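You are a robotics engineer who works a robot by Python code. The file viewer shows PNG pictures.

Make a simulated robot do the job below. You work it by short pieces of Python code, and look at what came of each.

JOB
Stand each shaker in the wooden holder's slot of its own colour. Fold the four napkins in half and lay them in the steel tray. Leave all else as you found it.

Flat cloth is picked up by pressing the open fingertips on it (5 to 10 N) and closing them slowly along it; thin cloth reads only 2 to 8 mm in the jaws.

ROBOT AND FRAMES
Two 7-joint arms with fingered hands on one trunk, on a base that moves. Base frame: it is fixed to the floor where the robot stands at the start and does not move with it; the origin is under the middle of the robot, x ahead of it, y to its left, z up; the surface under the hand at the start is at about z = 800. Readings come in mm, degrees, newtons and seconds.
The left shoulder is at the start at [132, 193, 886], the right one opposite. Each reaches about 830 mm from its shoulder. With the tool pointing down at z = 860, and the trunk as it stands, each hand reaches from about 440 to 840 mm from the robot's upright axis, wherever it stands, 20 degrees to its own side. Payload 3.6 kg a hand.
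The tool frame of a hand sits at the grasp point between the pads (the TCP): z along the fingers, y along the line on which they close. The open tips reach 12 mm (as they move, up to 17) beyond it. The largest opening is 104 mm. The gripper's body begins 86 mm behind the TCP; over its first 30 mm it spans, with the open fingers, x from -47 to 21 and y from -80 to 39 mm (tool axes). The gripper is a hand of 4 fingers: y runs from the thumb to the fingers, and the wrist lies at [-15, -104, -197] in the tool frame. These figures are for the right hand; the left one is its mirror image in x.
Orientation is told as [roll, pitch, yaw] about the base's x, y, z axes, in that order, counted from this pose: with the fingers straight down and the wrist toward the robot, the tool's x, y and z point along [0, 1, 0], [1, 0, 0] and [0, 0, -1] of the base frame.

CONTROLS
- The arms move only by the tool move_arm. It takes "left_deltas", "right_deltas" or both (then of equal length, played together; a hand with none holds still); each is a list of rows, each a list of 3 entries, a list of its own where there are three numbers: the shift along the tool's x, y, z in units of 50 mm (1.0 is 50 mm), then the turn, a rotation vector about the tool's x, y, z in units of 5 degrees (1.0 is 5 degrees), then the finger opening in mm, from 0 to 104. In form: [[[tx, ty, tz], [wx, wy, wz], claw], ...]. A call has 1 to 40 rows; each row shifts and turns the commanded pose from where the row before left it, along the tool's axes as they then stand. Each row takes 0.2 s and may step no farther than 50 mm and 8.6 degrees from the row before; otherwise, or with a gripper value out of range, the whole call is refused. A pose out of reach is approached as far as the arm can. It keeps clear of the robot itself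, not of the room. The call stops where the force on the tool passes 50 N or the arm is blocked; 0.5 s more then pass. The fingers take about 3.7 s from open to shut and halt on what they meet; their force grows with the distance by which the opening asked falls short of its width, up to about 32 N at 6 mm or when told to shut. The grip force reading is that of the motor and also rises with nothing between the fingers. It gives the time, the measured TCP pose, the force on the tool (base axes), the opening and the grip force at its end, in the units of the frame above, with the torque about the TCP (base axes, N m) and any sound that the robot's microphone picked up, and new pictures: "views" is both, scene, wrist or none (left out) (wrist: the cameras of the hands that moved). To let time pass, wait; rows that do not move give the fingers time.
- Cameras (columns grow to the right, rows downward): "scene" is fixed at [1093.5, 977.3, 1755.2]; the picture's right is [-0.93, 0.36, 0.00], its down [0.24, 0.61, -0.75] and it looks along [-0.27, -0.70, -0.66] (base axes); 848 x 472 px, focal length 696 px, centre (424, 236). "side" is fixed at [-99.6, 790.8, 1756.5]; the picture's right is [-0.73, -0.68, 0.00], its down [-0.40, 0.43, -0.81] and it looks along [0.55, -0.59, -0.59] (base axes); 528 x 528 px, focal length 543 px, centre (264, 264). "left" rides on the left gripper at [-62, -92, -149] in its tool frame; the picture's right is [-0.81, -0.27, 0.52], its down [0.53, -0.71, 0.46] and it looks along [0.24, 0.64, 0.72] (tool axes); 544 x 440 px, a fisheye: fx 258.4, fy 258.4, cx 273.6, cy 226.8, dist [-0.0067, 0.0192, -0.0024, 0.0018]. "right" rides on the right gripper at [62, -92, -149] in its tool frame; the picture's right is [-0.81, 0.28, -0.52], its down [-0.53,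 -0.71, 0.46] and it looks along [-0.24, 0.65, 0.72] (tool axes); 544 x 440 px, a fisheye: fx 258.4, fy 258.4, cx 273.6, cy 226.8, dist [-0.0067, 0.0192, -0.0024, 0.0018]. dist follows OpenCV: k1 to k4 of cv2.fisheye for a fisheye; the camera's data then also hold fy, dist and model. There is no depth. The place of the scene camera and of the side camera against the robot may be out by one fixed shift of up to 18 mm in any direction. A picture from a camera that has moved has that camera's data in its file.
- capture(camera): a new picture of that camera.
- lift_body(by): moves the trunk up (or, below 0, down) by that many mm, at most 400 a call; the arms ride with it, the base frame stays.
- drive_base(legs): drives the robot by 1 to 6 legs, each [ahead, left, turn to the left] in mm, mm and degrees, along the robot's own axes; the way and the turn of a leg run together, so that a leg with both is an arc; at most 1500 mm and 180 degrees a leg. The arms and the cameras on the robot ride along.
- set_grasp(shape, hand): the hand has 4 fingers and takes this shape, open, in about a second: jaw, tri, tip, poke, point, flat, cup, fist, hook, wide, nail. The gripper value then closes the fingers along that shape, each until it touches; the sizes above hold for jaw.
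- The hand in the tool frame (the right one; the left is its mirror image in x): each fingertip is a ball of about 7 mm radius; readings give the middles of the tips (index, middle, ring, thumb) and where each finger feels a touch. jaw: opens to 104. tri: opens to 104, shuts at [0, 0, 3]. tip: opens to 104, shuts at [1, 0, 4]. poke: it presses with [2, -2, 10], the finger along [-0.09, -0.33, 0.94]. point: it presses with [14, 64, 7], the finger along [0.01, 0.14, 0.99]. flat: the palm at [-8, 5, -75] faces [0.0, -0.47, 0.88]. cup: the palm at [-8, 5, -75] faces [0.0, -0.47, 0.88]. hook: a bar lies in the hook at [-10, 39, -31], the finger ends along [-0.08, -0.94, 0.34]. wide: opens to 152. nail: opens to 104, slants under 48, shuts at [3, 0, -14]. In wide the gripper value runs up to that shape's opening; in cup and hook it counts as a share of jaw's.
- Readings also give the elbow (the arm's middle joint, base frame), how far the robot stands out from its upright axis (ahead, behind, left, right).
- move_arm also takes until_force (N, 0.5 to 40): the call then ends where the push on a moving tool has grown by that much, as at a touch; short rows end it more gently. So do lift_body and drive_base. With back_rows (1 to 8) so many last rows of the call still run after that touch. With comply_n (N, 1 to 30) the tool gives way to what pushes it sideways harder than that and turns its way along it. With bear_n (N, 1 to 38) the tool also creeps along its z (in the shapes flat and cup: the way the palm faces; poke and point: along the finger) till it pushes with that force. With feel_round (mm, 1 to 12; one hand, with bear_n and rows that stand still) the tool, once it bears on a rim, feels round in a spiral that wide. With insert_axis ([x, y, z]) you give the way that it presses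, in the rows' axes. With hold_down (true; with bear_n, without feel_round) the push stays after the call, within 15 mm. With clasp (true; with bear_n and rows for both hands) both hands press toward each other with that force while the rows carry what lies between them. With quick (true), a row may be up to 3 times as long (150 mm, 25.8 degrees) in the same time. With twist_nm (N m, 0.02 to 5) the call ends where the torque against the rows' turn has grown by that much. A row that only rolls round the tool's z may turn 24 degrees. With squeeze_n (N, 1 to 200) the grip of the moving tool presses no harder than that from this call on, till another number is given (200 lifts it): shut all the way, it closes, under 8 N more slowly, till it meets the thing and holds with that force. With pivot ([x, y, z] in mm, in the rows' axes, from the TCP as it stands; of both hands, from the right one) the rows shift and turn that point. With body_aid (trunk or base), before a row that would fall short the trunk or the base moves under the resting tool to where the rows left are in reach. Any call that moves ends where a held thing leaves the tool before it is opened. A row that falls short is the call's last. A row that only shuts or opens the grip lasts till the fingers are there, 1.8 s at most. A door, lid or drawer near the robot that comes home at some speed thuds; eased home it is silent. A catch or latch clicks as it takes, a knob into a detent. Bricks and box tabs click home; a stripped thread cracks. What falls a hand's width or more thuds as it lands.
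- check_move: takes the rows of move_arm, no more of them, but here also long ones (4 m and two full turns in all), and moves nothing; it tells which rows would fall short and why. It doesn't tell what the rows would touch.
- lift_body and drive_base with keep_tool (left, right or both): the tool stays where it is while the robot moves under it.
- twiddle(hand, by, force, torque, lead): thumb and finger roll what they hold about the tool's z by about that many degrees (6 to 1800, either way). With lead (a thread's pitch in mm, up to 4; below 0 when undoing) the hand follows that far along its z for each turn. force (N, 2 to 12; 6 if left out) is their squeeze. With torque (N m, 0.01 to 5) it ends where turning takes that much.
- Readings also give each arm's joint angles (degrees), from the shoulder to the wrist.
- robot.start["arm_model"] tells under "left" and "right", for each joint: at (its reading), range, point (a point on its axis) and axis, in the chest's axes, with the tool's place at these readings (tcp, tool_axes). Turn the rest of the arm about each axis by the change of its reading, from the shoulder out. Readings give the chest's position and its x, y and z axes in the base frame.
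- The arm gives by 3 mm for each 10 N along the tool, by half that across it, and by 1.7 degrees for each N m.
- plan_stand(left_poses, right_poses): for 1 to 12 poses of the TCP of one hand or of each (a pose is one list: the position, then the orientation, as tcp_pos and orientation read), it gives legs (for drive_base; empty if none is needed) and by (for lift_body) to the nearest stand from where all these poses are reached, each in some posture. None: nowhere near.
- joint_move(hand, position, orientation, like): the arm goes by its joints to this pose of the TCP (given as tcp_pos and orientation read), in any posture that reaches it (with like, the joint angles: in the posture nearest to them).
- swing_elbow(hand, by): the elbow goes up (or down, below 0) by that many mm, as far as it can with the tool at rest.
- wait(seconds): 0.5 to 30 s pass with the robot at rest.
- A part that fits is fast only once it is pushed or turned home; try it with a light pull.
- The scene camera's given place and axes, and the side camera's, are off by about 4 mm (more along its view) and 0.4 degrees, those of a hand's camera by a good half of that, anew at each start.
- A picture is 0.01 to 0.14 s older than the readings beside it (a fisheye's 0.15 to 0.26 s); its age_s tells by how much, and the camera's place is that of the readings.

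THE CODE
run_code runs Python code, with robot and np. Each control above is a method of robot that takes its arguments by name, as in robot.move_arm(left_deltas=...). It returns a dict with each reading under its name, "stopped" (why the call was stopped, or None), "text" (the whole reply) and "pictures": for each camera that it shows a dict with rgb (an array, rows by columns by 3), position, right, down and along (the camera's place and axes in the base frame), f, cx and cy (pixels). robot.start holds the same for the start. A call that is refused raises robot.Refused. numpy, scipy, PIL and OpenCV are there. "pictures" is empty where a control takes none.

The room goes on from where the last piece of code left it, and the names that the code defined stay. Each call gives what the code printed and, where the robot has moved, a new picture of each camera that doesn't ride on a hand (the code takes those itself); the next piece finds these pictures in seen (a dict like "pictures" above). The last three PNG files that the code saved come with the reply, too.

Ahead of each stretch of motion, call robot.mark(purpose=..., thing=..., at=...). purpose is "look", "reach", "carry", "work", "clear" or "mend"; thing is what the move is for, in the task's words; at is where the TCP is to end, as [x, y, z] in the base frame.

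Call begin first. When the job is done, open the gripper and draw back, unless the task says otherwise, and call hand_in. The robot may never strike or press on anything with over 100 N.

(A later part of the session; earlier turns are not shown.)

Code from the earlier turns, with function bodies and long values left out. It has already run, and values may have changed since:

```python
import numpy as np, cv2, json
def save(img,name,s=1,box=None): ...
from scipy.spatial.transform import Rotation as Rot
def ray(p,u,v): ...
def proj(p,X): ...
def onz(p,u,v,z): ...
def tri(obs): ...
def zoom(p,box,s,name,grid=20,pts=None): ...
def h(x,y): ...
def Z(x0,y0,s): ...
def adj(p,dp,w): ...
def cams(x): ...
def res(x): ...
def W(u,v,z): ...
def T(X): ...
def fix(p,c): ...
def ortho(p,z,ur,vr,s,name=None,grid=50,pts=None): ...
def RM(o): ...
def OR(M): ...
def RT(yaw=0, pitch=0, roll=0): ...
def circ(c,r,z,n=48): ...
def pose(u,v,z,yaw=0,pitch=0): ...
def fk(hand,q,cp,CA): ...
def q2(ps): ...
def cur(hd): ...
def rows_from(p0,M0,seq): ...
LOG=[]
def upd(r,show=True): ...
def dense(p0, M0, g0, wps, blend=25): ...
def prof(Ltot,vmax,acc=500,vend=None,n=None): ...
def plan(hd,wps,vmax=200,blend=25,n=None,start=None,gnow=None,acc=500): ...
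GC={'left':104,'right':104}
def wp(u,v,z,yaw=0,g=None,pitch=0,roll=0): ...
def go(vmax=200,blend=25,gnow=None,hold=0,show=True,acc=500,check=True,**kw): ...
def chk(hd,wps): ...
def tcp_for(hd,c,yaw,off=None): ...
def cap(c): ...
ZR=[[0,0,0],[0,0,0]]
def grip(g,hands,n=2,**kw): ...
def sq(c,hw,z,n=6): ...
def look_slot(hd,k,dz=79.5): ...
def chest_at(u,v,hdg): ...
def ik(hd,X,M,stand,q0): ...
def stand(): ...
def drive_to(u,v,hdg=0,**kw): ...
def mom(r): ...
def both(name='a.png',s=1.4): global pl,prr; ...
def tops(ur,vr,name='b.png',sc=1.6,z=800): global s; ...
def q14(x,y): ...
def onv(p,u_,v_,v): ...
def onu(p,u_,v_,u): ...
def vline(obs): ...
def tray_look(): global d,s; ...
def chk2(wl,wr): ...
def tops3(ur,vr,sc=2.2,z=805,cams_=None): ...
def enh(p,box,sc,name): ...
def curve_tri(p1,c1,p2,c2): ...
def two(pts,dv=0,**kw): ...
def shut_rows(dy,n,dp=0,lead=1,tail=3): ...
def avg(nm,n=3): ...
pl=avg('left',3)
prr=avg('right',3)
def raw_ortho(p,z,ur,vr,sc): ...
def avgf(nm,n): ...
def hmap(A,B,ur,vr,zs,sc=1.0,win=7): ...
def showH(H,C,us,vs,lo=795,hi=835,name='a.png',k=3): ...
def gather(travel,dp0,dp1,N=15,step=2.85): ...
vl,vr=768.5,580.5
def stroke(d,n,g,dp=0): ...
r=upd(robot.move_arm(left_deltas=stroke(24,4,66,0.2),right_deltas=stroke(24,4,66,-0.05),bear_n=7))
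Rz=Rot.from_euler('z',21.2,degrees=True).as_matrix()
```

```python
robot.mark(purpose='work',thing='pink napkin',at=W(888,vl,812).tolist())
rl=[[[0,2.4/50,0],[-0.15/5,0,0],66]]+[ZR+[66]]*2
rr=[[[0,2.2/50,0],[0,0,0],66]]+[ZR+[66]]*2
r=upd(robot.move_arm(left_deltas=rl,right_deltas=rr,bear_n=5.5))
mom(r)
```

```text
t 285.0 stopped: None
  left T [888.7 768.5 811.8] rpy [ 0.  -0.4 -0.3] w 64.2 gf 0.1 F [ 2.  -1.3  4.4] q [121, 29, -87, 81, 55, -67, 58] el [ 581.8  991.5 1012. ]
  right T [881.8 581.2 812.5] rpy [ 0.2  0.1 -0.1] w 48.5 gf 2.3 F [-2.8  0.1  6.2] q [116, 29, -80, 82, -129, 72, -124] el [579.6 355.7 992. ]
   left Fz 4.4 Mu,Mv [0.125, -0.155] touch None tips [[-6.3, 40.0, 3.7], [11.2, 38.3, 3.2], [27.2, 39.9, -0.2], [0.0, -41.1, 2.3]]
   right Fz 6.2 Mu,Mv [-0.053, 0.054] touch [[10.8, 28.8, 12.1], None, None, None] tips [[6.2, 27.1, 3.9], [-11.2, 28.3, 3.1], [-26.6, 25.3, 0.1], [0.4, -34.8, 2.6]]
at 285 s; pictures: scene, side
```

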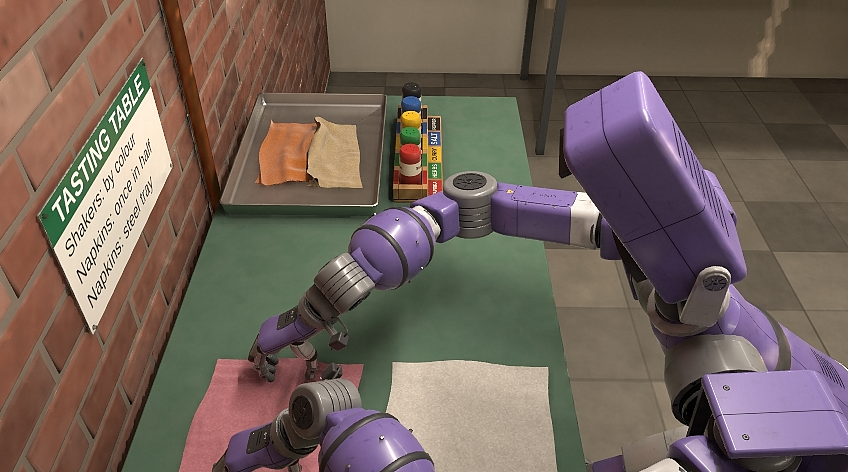

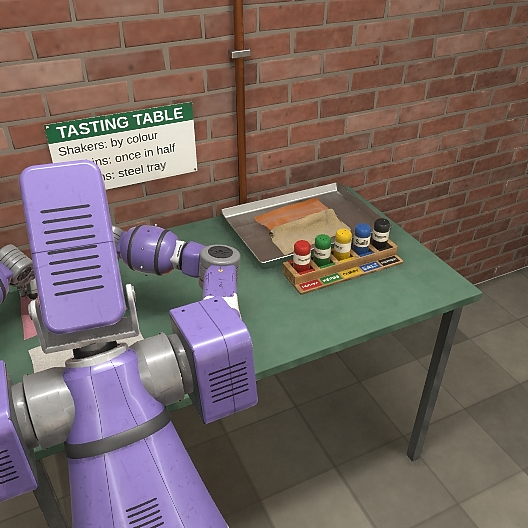

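```python
both('c.png')
tops3((750,1070),(520,845),2.4,801,[pl,prr])
print(r['text'])
```

```text
time: 285.0
left_tcp_pos: [1106.5, 395.1, 811.8]
left_orientation: [0.0, -0.4, -21.5]
left_contact_force: [1.4, -1.9, 4.4]
left_mean force: [1.83, -1.82, 4.85]
left_moment: [0.06, -0.19, 0.0]
left_width: 64.2
left_gripper_force: 0.1
left_shape: jaw
left_fingertips: [[-6.3, 40.0, 3.7], [11.2, 38.3, 3.2], [27.2, 39.9, -0.2], [0.0, -41.1, 2.3]]
left_joint angles: [121.0, 29.0, -87.2, 80.6, 54.7, -67.3, 57.6]
left_elbow: [901.0, 714.0, 1012.0]
right_tcp_pos: [1032.3, 223.0, 812.5]
right_orientation: [0.2, 0.1, -21.3]
right_contact_force: [-2.6, 1.1, 6.2]
right_mean force: [-2.55, 1.3, 6.39]
right_moment: [-0.03, 0.07, -0.03]
right_width: 48.5
right_gripper_force: 2.3
right_shape: jaw
right_fingertips: [[6.2, 27.1, 3.9], [-11.2, 28.3, 3.1], [-26.6, 25.3, 0.1], [0.4, -34.8, 2.6]]
right_touch: [[10.8, 28.8, 12.1], -, -, -]
right_joint angles: [116.3, 28.6, -79.7, 82.1, -129.1, 72.1, -123.8]
right_elbow: [669.0, 122.0, 992.0]
left joints allow a turn about the tool's z of: [80.0, -80.0]
right joints allow a turn about the tool's z of: [80.0, -30.0]
trunk travel left (down, up): [-264.0, 272.0]
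robot x, y, heading: [431.0, 553.9, -21.0]
stands out: [760.0, 290.0, 390.0, 390.0]
chest position: [502.9, 526.0, 1047.7]
chest axes: [[0.7543, -0.2922, -0.5879], [0.3613, 0.9325, 0.0001], [0.5482, -0.2125, 0.8089]]
at 285 s; pictures: c.png, a.png
```

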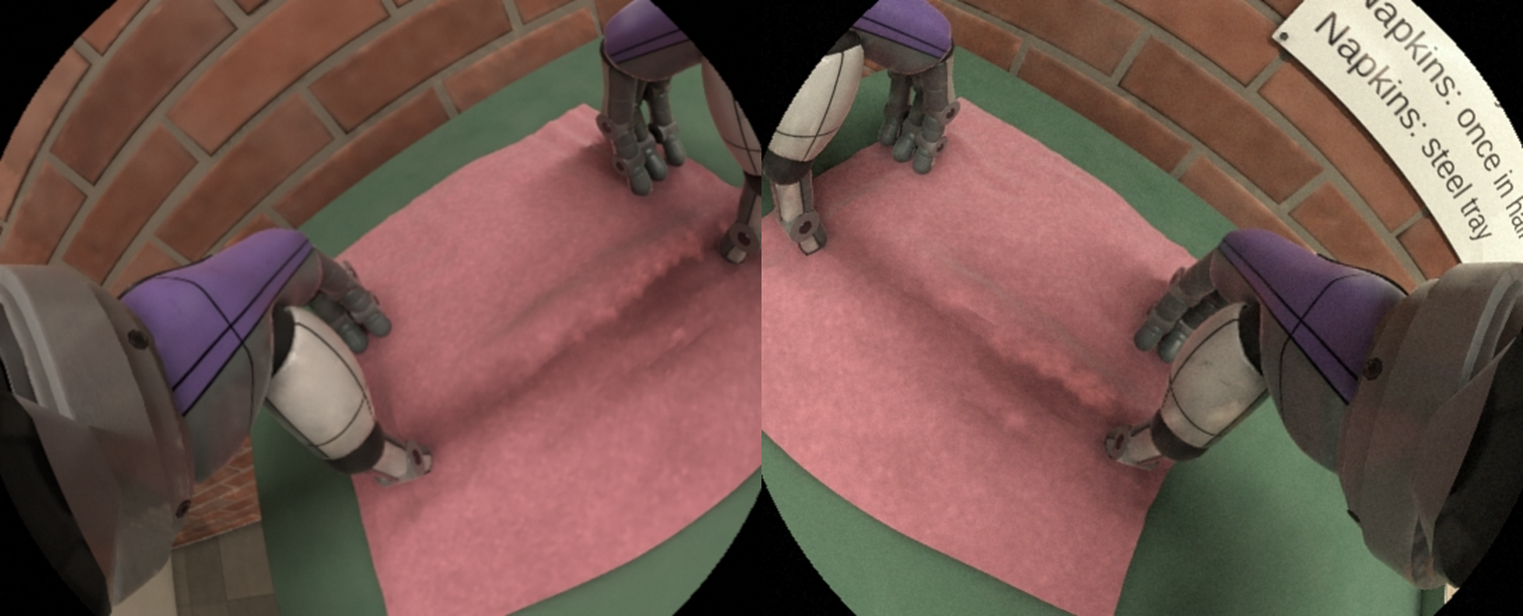

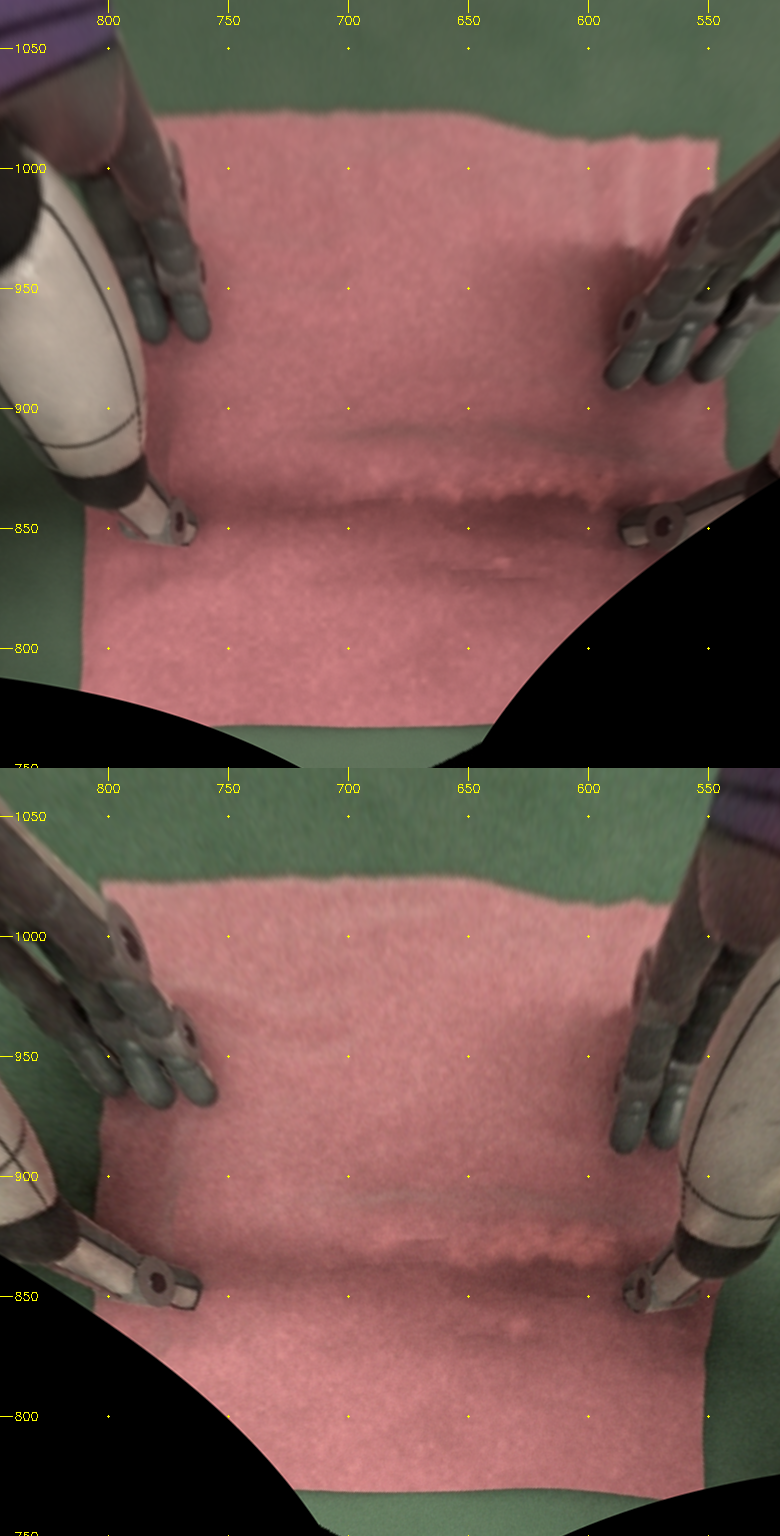

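```python
robot.mark(purpose='mend',thing='pink napkin',at=W(897,vl,812).tolist())
r=go(left=[wp(889,vl,826,0,68,-0.2),wp(897,vl,826,0,68,-0.1),wp(897,vl,817,0,68,-0.1)],right=[wp(882,vr,827,0,68,-0.2),wp(891,vr,827,0,68,-0.3),wp(891,vr,817,0,68,-0.3)],vmax=50,blend=5,gnow=68)
r=upd(robot.move_arm(left_deltas=[ZR+[68]]*3,right_deltas=[ZR+[68]]*3,bear_n=6))
mom(r)
both('c.png')
tops3((750,1070),(520,845),2.4,801,[pl,prr])
```

```text
t 286.4 stopped: None
  left T [896.6 768.9 813.5] rpy [0.  0.4 0.3] w 69.2 gf 0.1 F [ 0.5 -0.7  0.5] q [121, 28, -86, 77, 56, -68, 56] el [ 584.7  984.  1013. ]
  right T [891.8 580.2 813.3] rpy [-0.4 -0.5  0. ] w 67.6 gf 0.1 F [-0.2  0.5  0.1] q [117, 28, -80, 80, -130, 71, -125] el [582.8 361.2 994. ]
t 287.5 stopped: None
  left T [896.6 768.9 812.1] rpy [0.  0.  0.3] w 69.5 gf 0.2 F [ 0.4 -0.5  5.7] q [121, 28, -86, 77, 55, -67, 56] el [ 584.7  984.  1011. ]
  right T [891.8 580.7 812.6] rpy [-0.3 -0.6  0. ] w 67.6 gf 0.1 F [-0.1  0.5  5.8] q [116, 28, -80, 80, -130, 71, -125] el [582.8 361.2 993. ]
   left Fz 5.7 Mu,Mv [0.12, -0.061] touch None tips [[-5.8, 40.7, 3.6], [11.6, 41.6, 2.6], [27.1, 41.1, -0.1], [0.6, -41.6, 2.5]]
   right Fz 5.8 Mu,Mv [-0.075, -0.083] touch None tips [[6.1, 40.5, 3.5], [-10.9, 41.7, 3.8], [-26.6, 40.8, 1.3], [-1.6, -42.3, 2.8]]
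at 288 s; pictures: scene, side, c.png, a.png
```

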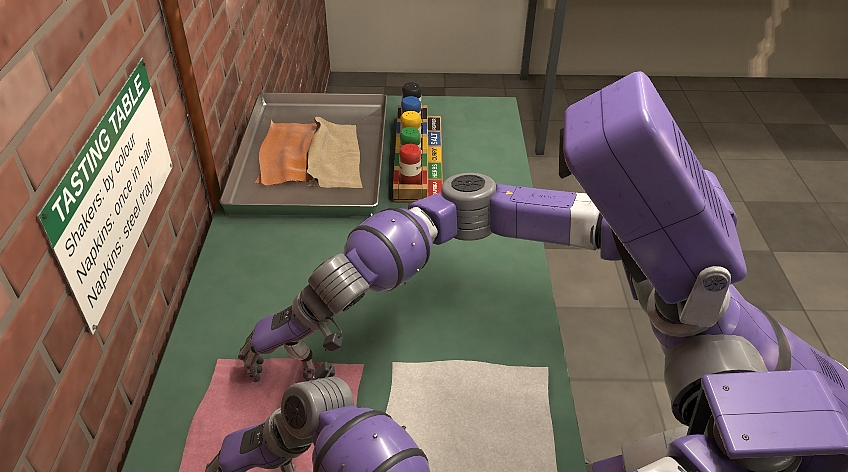

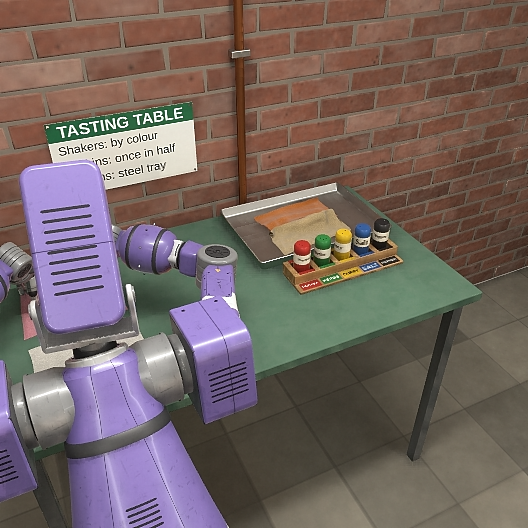

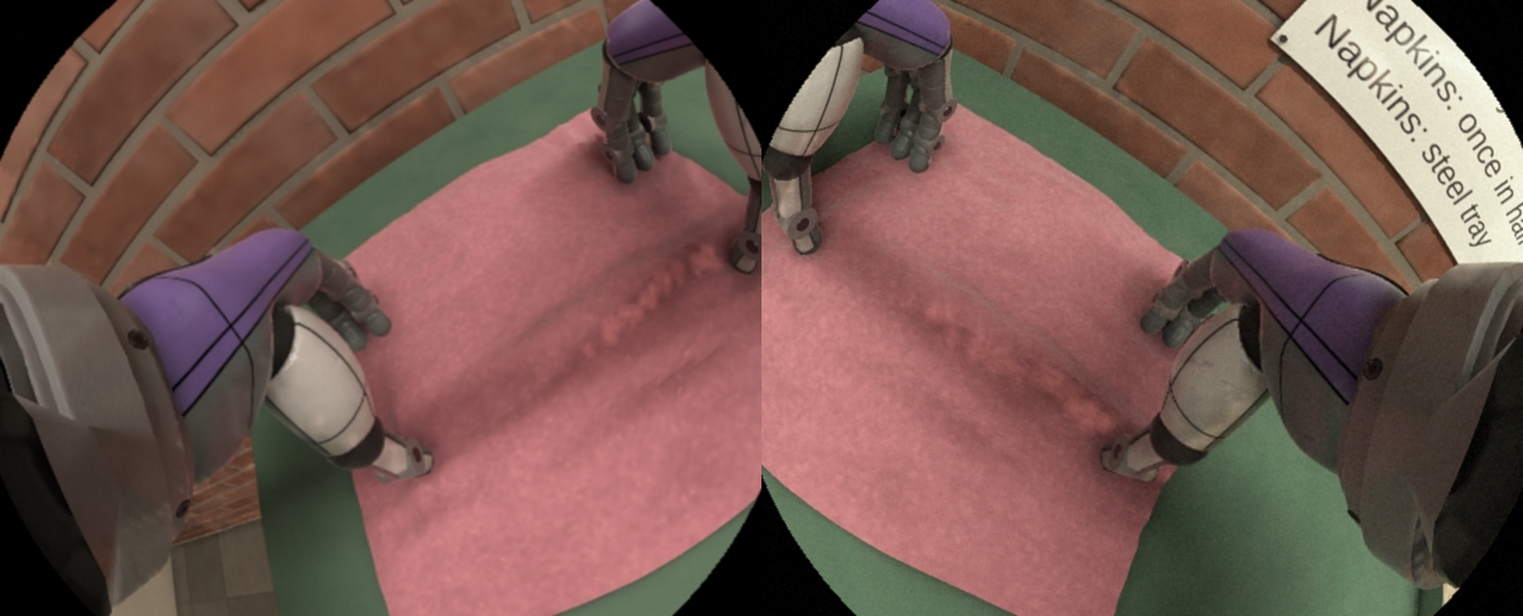

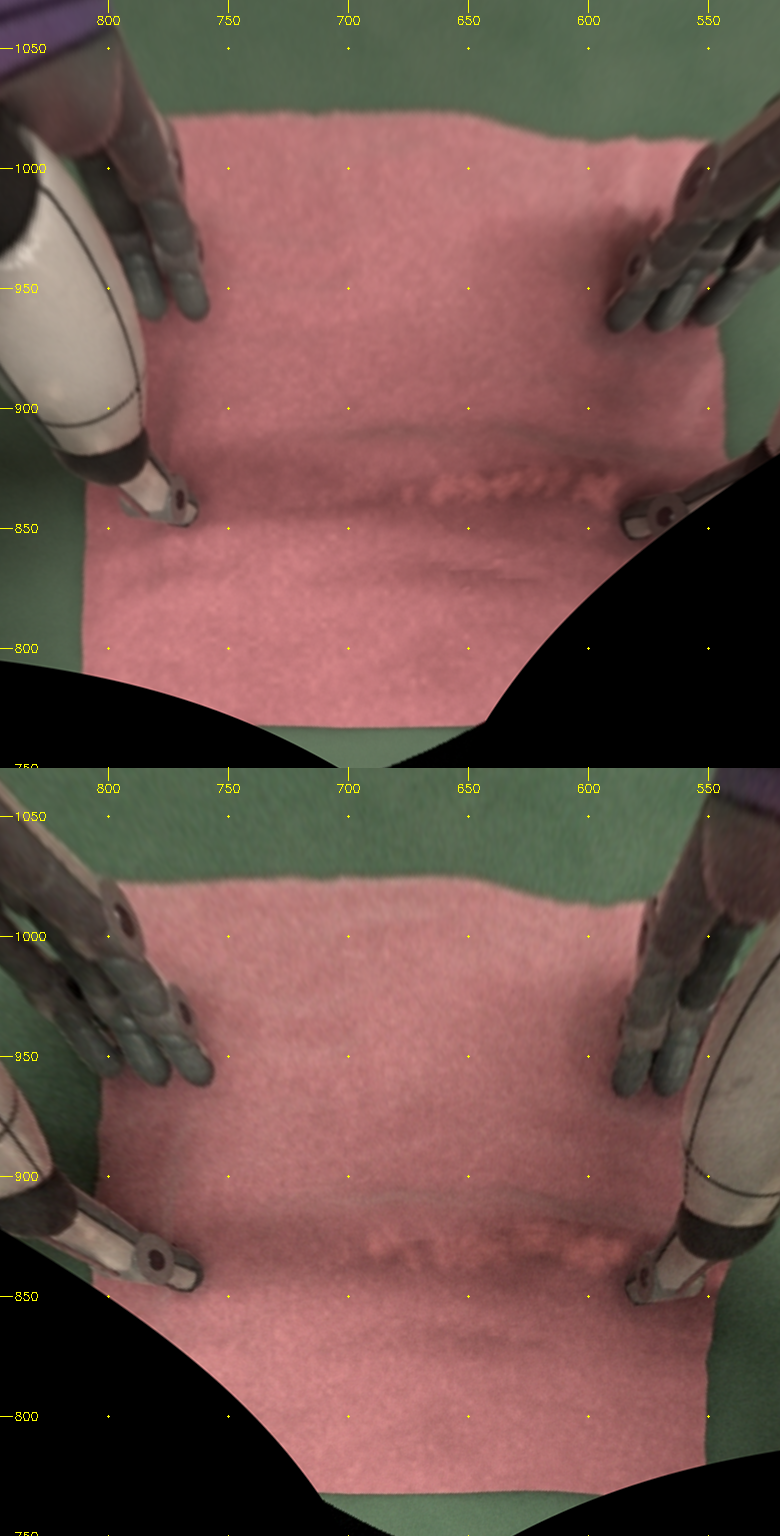

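```python
robot.mark(purpose='work',thing='pink napkin',at=W(897,vl,812).tolist())
r=upd(robot.move_arm(left_deltas=[ZR+[24]]*2,right_deltas=[ZR+[24]]*2,bear_n=6))
GC['left']=GC['right']=24
mom(r)
both('c.png')
tops3((750,1070),(520,845),2.4,801,[pl,prr])
```

```text
t 290.1 stopped: stopped in row 2 (left hand): the held thing left the tool; the commanded pose is now the measured one
  left T [896.4 767.1 812.2] rpy [-0.2  0.1  0.2] w 26.4 gf 0.0 F [ 0.8 -0.7  2.8] q [121, 28, -86, 78, 55, -67, 56] el [ 584.7  984.  1011. ]
  right T [893.3 579.9 812.6] rpy [-0.1 -1.1 -0.1] w 5.1 gf 1.8 F [ 1.7 -0.1  2.7] q [116, 28, -80, 80, -130, 71, -125] el [582.3 359.9 993. ]
   left Fz 2.8 Mu,Mv [0.095, 0.005] touch [None, None, None, [-4.2, -22.6, 12.1]] tips [[-6.0, 27.4, 3.4], [11.0, 17.6, 4.2], [28.4, 19.3, -0.4], [0.1, -18.7, 2.6]]
   right Fz 2.7 Mu,Mv [-0.041, -0.059] touch None tips [[6.0, 4.8, 3.8], [-11.4, 10.3, 3.5], [-26.6, 4.3, -0.1], [0.2, -9.5, 2.4]]
at 290 s; pictures: scene, side, c.png, a.png
```

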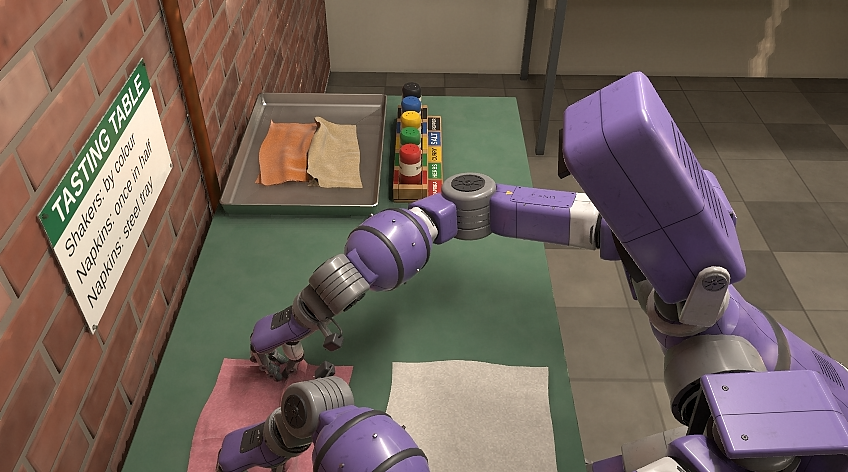

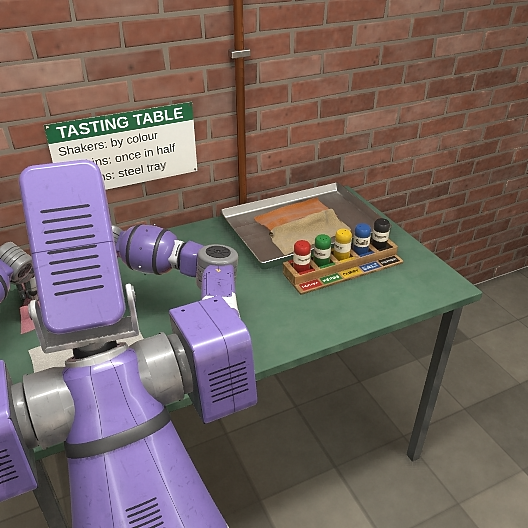

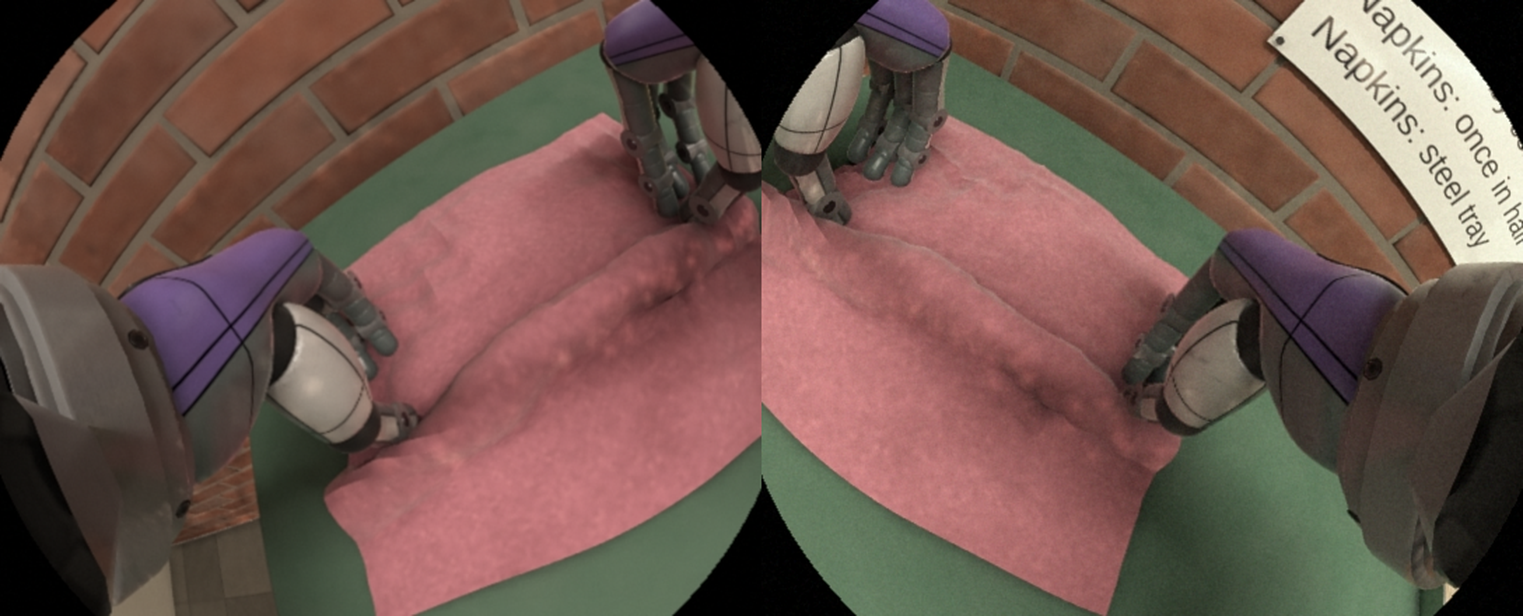

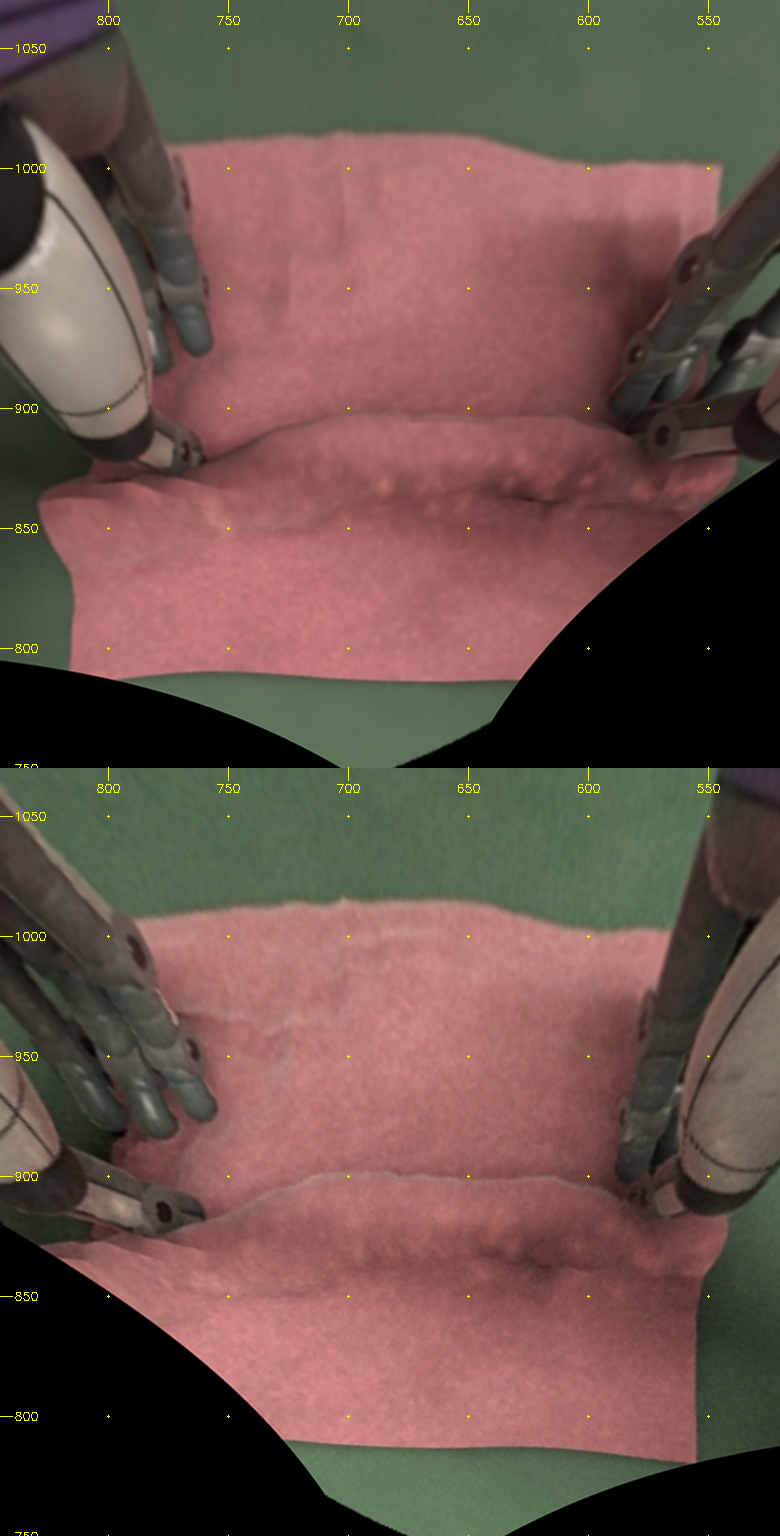

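```python
robot.mark(purpose='mend',thing='pink napkin',at=W(890,vl,845).tolist())
GC['left']=26; GC['right']=6
r=go(left=[wp(897,vl,838,0,26,0),wp(890,vl,846,0,56,0)],right=[wp(894,vr,838,0,6,0),wp(888,vr,846,0,56,0)],vmax=70,blend=4)
r=grip(56,['left','right'],1)
A=avgf('left',4);B=avgf('right',4); pl,prr=A,B
save(np.hstack([pl['rgb'],prr['rgb']]),'c.png',1.4)
tops3((750,1070),(520,845),2.4,801,[pl,prr])
s=avg('scene'); d=avg('side'); zoom(s,(170,340,380,472),5,'b.png',20)
```

```text
t 291.7 stopped: None
  left T [890.7 769.4 845.2] rpy [-0.2  0.2  0.2] w 52.4 gf 0.1 F [ 0.6 -0.5  0.1] q [123, 29, -84, 80, 57, -71, 55] el [ 582.5  989.6 1025. ]
  right T [888.1 580.9 844.8] rpy [-0.2  0.1 -0.1] w 42.2 gf 0.0 F [0.1 0.1 0.2] q [120, 28, -79, 80, -126, 75, -126] el [ 584.5  359.7 1009. ]
t 292.2 stopped: None
  left T [890.7 769.2 845. ] rpy [-0.2  0.2  0.2] w 54.3 gf 0.1 F [ 0.8 -0.6  0.1] q [123, 29, -84, 80, 57, -71, 55] el [ 582.9  988.7 1025. ]
  right T [888.2 580.6 844.7] rpy [-0.2  0.1 -0.1] w 54.0 gf 0.0 F [-0.1  0.4  0.3] q [120, 28, -79, 80, -126, 75, -126] el [ 584.5  359.7 1009. ]
at 292 s; pictures: scene, side, c.png, a.png, b.png
```

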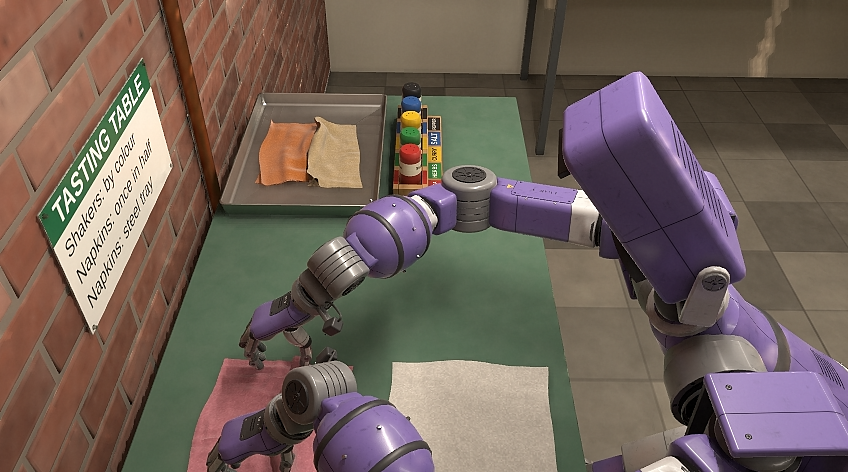

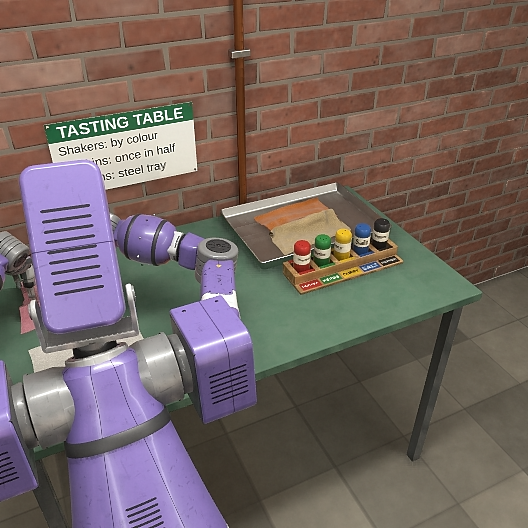

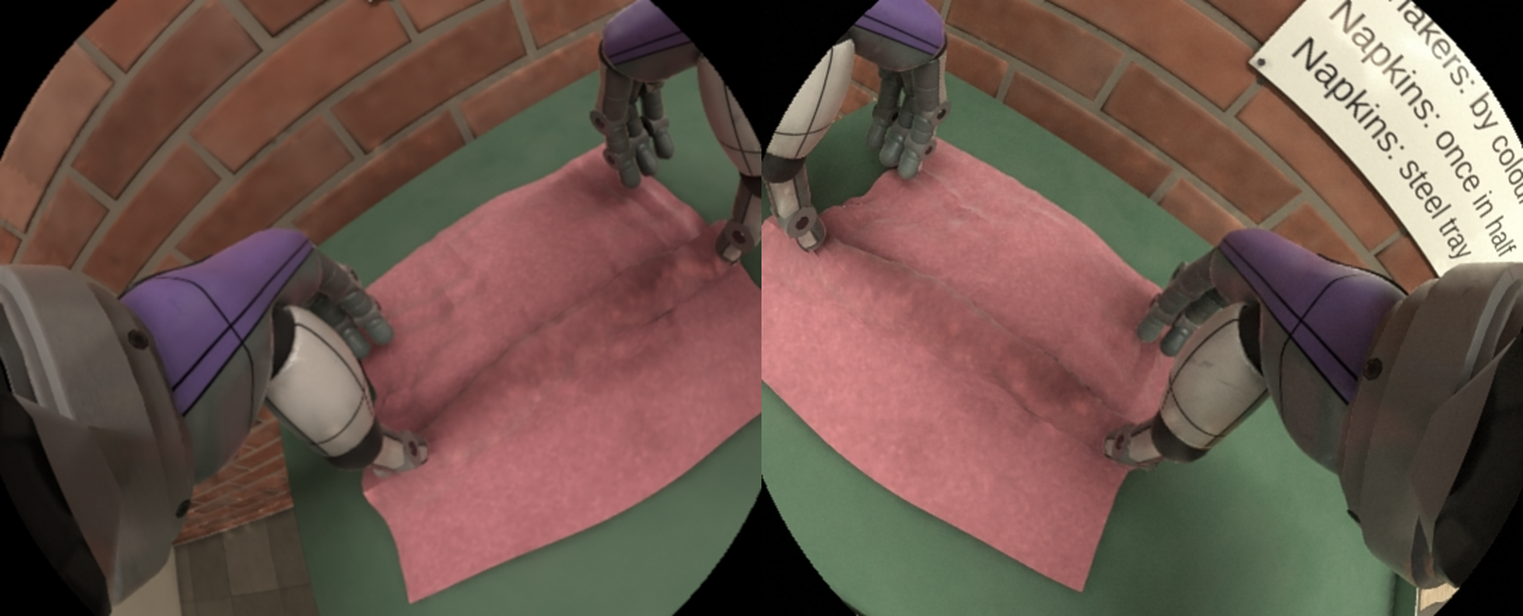

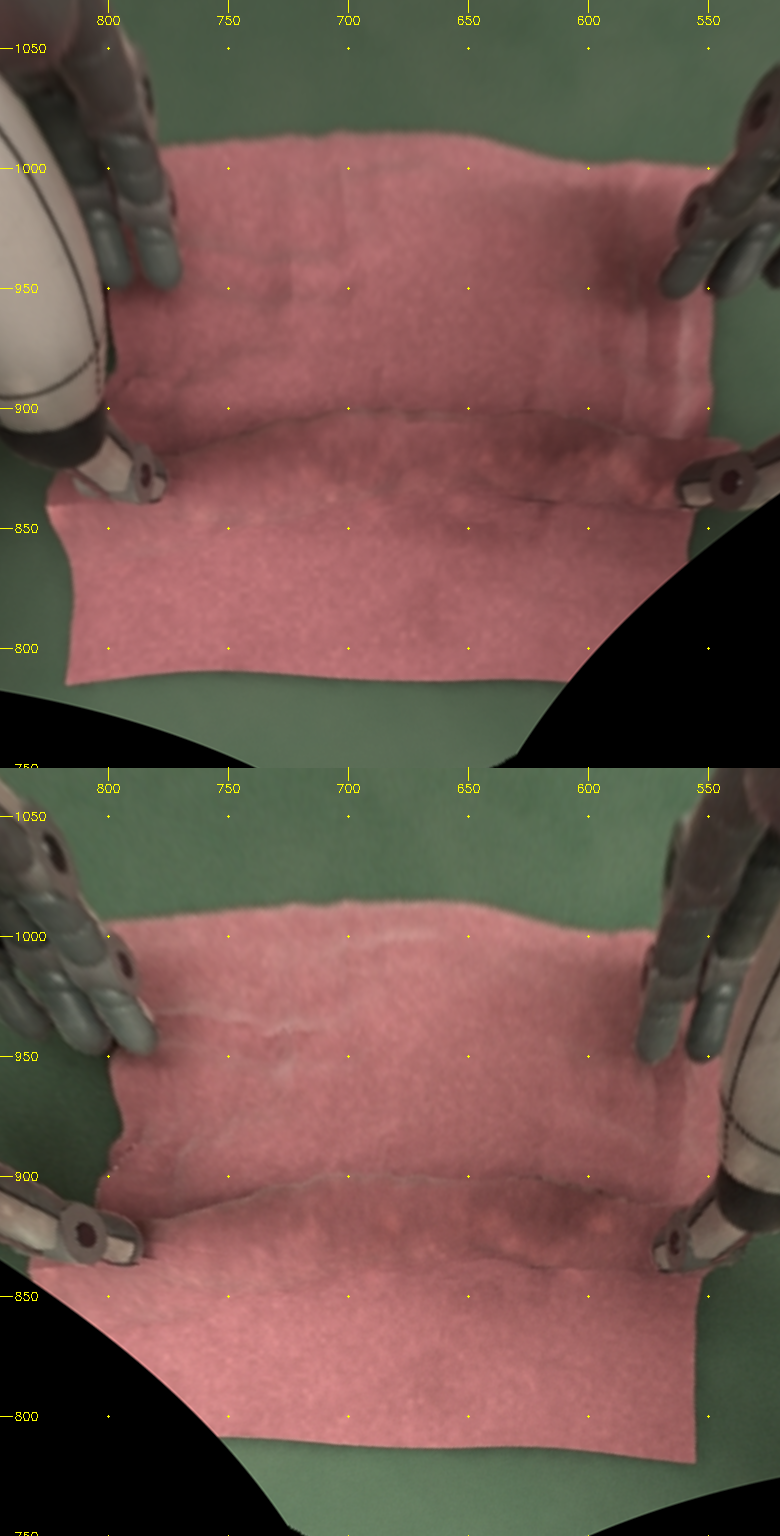

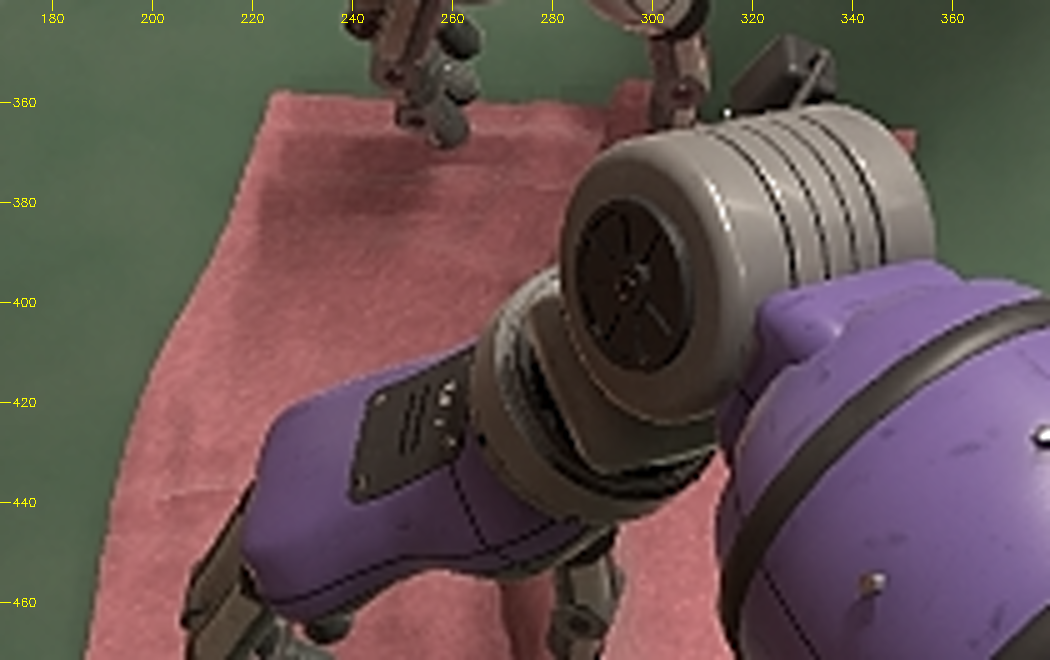

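```python
robot.mark(purpose='mend',thing='pink napkin',at=W(869,vl,812).tolist())
r=go(left=[wp(869,vl,842,0,56,-0.1),wp(868.5,vl,815,0,56,-0.1)],right=[wp(882,vr,842,0,56,-0.2),wp(882,vr,815.5,0,56,-0.2)],vmax=80,blend=8)
r=upd(robot.move_arm(left_deltas=[ZR+[56]]*3,right_deltas=[ZR+[56]]*3,bear_n=5))
mom(r)
rows=[[[0,0,0],[-0.5/5,0,0],96]]+[ZR+[96]]*7
r=upd(robot.move_arm(left_deltas=rows,right_deltas=rows,bear_n=5)); GC['left']=GC['right']=96
mom(r)
both('c.png')
tops3((730,1070),(520,845),2.4,801,[pl,prr])
```

```text
t 293.4 stopped: None
  left T [868.2 768.7 814.2] rpy [ 0.1 -0.2 -0.1] w 54.3 gf 0.0 F [ 0.3 -0.4  0.2] q [121, 32, -87, 87, 53, -70, 61] el [ 574.9 1003.8 1012. ]
  right T [881.9 580.3 815.3] rpy [-0.2  0.1 -0.1] w 54.0 gf 0.0 F [-0.4  0.4 -0.1] q [117, 29, -80, 82, -129, 73, -124] el [580.  354.7 995. ]
t 294.2 stopped: None
  left T [868.2 768.6 812. ] rpy [ 0.1 -0.4 -0.1] w 54.5 gf 0.0 F [ 0.7 -0.5  5.2] q [120, 32, -87, 87, 53, -70, 61] el [ 574.9 1003.8 1010. ]
  right T [882.  580.6 812.7] rpy [-0.1 -0.1 -0.1] w 54.1 gf 0.1 F [-0.2 -0.1  4.9] q [116, 29, -80, 82, -129, 72, -124] el [579.6 355.7 994. ]
   left Fz 5.2 Mu,Mv [0.096, 0.166] touch None tips [[-6.0, 34.5, 4.0], [11.1, 33.9, 4.2], [27.3, 36.2, -0.7], [0.9, -36.3, 3.0]]
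   right Fz 4.9 Mu,Mv [-0.037, 0.039] touch None tips [[5.8, 34.0, 3.8], [-10.9, 35.0, 4.8], [-26.4, 34.5, 0.4], [0.1, -36.0, 2.7]]
t 296.3 stopped: None
  left T [865.4 767.8 814.4] rpy [ 0.  -0.4 -0.2] w 88.2 gf 7.9 F [-4.2 -0.3 11.3] q [120, 32, -86, 87, 53, -70, 61] el [ 574.5 1004.8 1011.1]
  right T [880.  581.5 813.7] rpy [ 0.3 -0.8  0. ] w 94.4 gf 6.7 F [-2.4  0.2  8.4] q [116, 29, -80, 83, -130, 72, -123] el [578.5 353.1 993. ]
   left Fz 11.3 Mu,Mv [0.039, 0.562] touch None tips [[-5.5, 34.3, 7.0], [10.5, 43.2, 3.5], [28.0, 48.2, -0.4], [1.3, -35.2, 5.7]]
   right Fz 8.4 Mu,Mv [-0.028, 0.182] touch [None, None, None, [-0.2, -44.9, 12.3]] tips [[6.0, 42.4, 7.3], [-10.8, 49.3, 3.7], [-28.6, 50.6, 0.9], [0.8, -44.2, 5.2]]
at 297 s; pictures: scene, side, c.png, a.png
```

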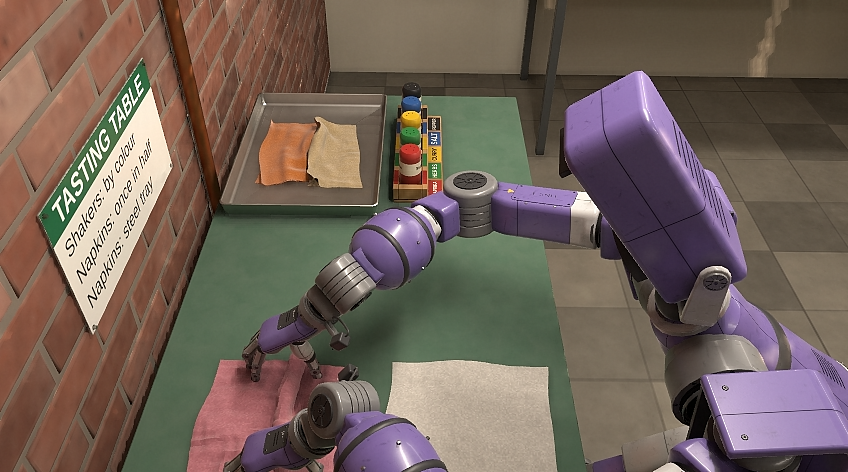

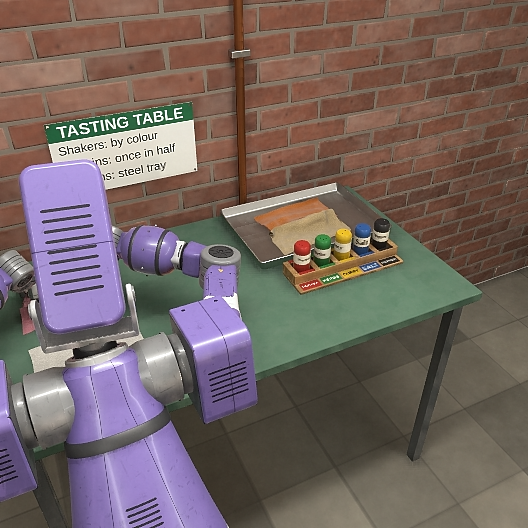

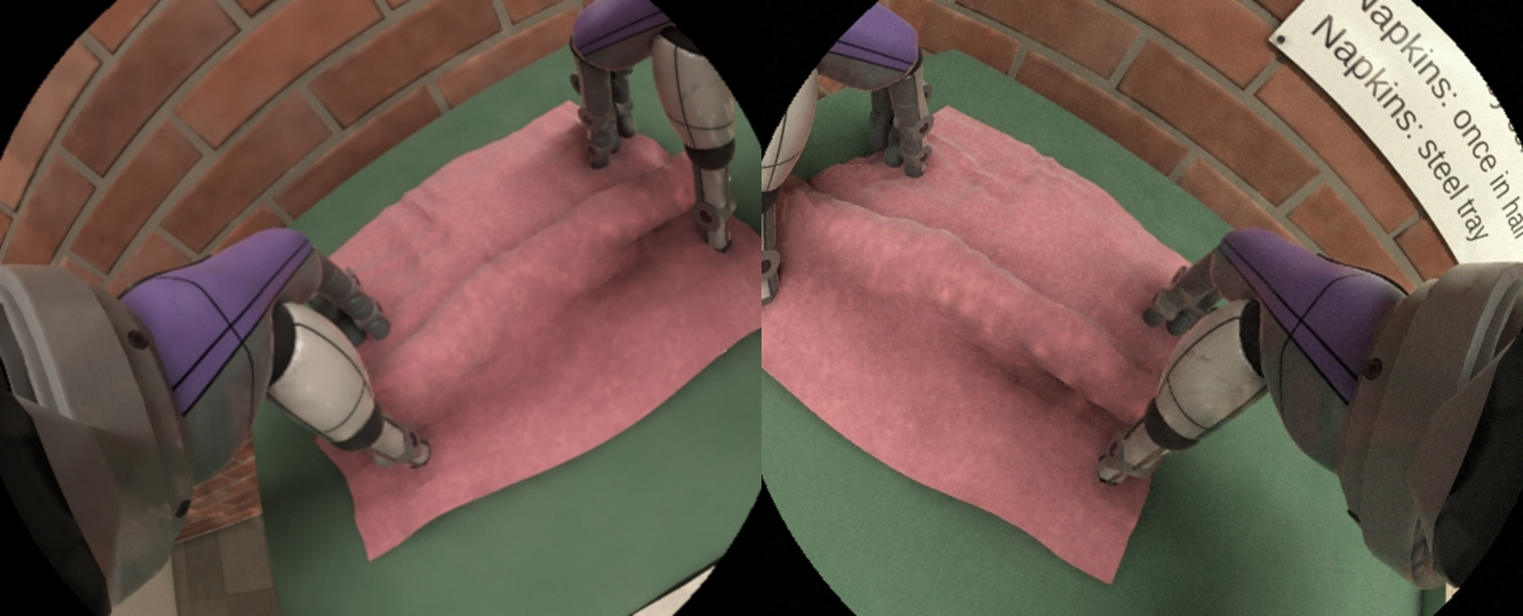

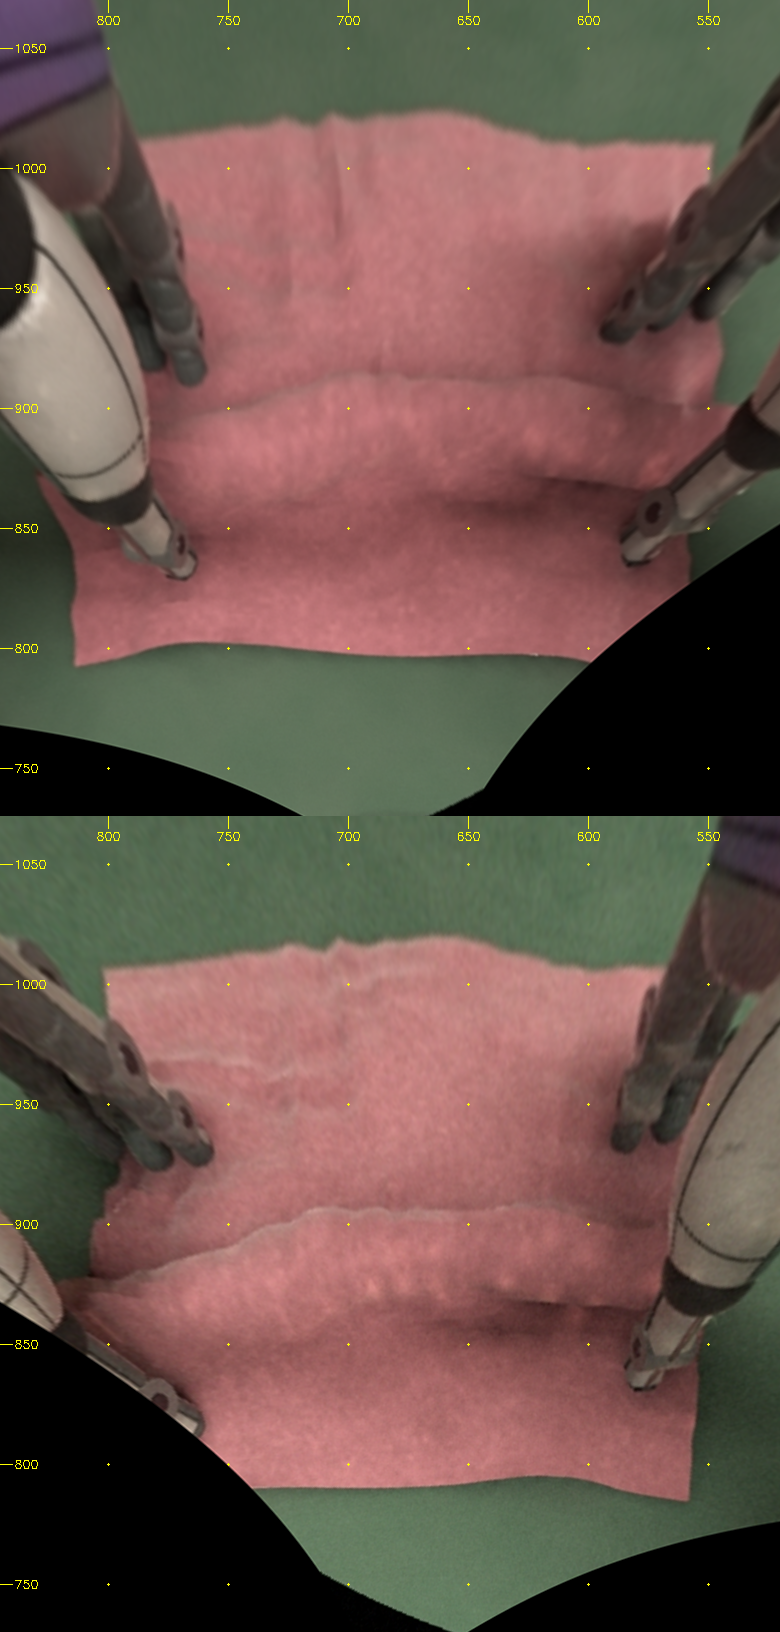

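```python
r=upd(robot.wait(seconds=0.5)); mom(r)
A=avgf('left',4);B=avgf('right',4); pl,prr=A,B
save(np.hstack([pl['rgb'],prr['rgb']]),'c.png',1.4)
tops3((730,1070),(520,845),2.4,801,[pl,prr])
s=avg('scene'); zoom(s,(170,340,380,472),5,'b.png',20)
```

```text
t 297.6 stopped: None
  left T [867.1 768.8 811. ] rpy [ 0.1 -1.1  0. ] w 92.9 gf 0.1 F [-2.8  0.2  5.9] q [120, 32, -87, 88, 52, -70, 62] el [ 574.2 1005.7 1009. ]
  right T [882.1 581.2 812.8] rpy [ 0.2 -0.6 -0.1] w 91.8 gf 0.6 F [2.3 0.6 6.5] q [116, 29, -80, 83, -130, 72, -123] el [579.  354.4 993. ]
   left Fz 5.9 Mu,Mv [0.108, 0.053] touch None tips [[-5.8, 54.0, 4.4], [11.0, 54.2, 3.6], [28.2, 54.8, 0.5], [-0.3, -59.0, 2.2]]
   right Fz 6.5 Mu,Mv [-0.08, 0.151] touch None tips [[5.8, 50.9, 4.5], [-11.2, 52.0, 4.5], [-26.9, 46.3, 1.6], [-1.0, -48.9, 4.2]]
at 298 s; pictures: scene, side, c.png, a.png, b.png
```

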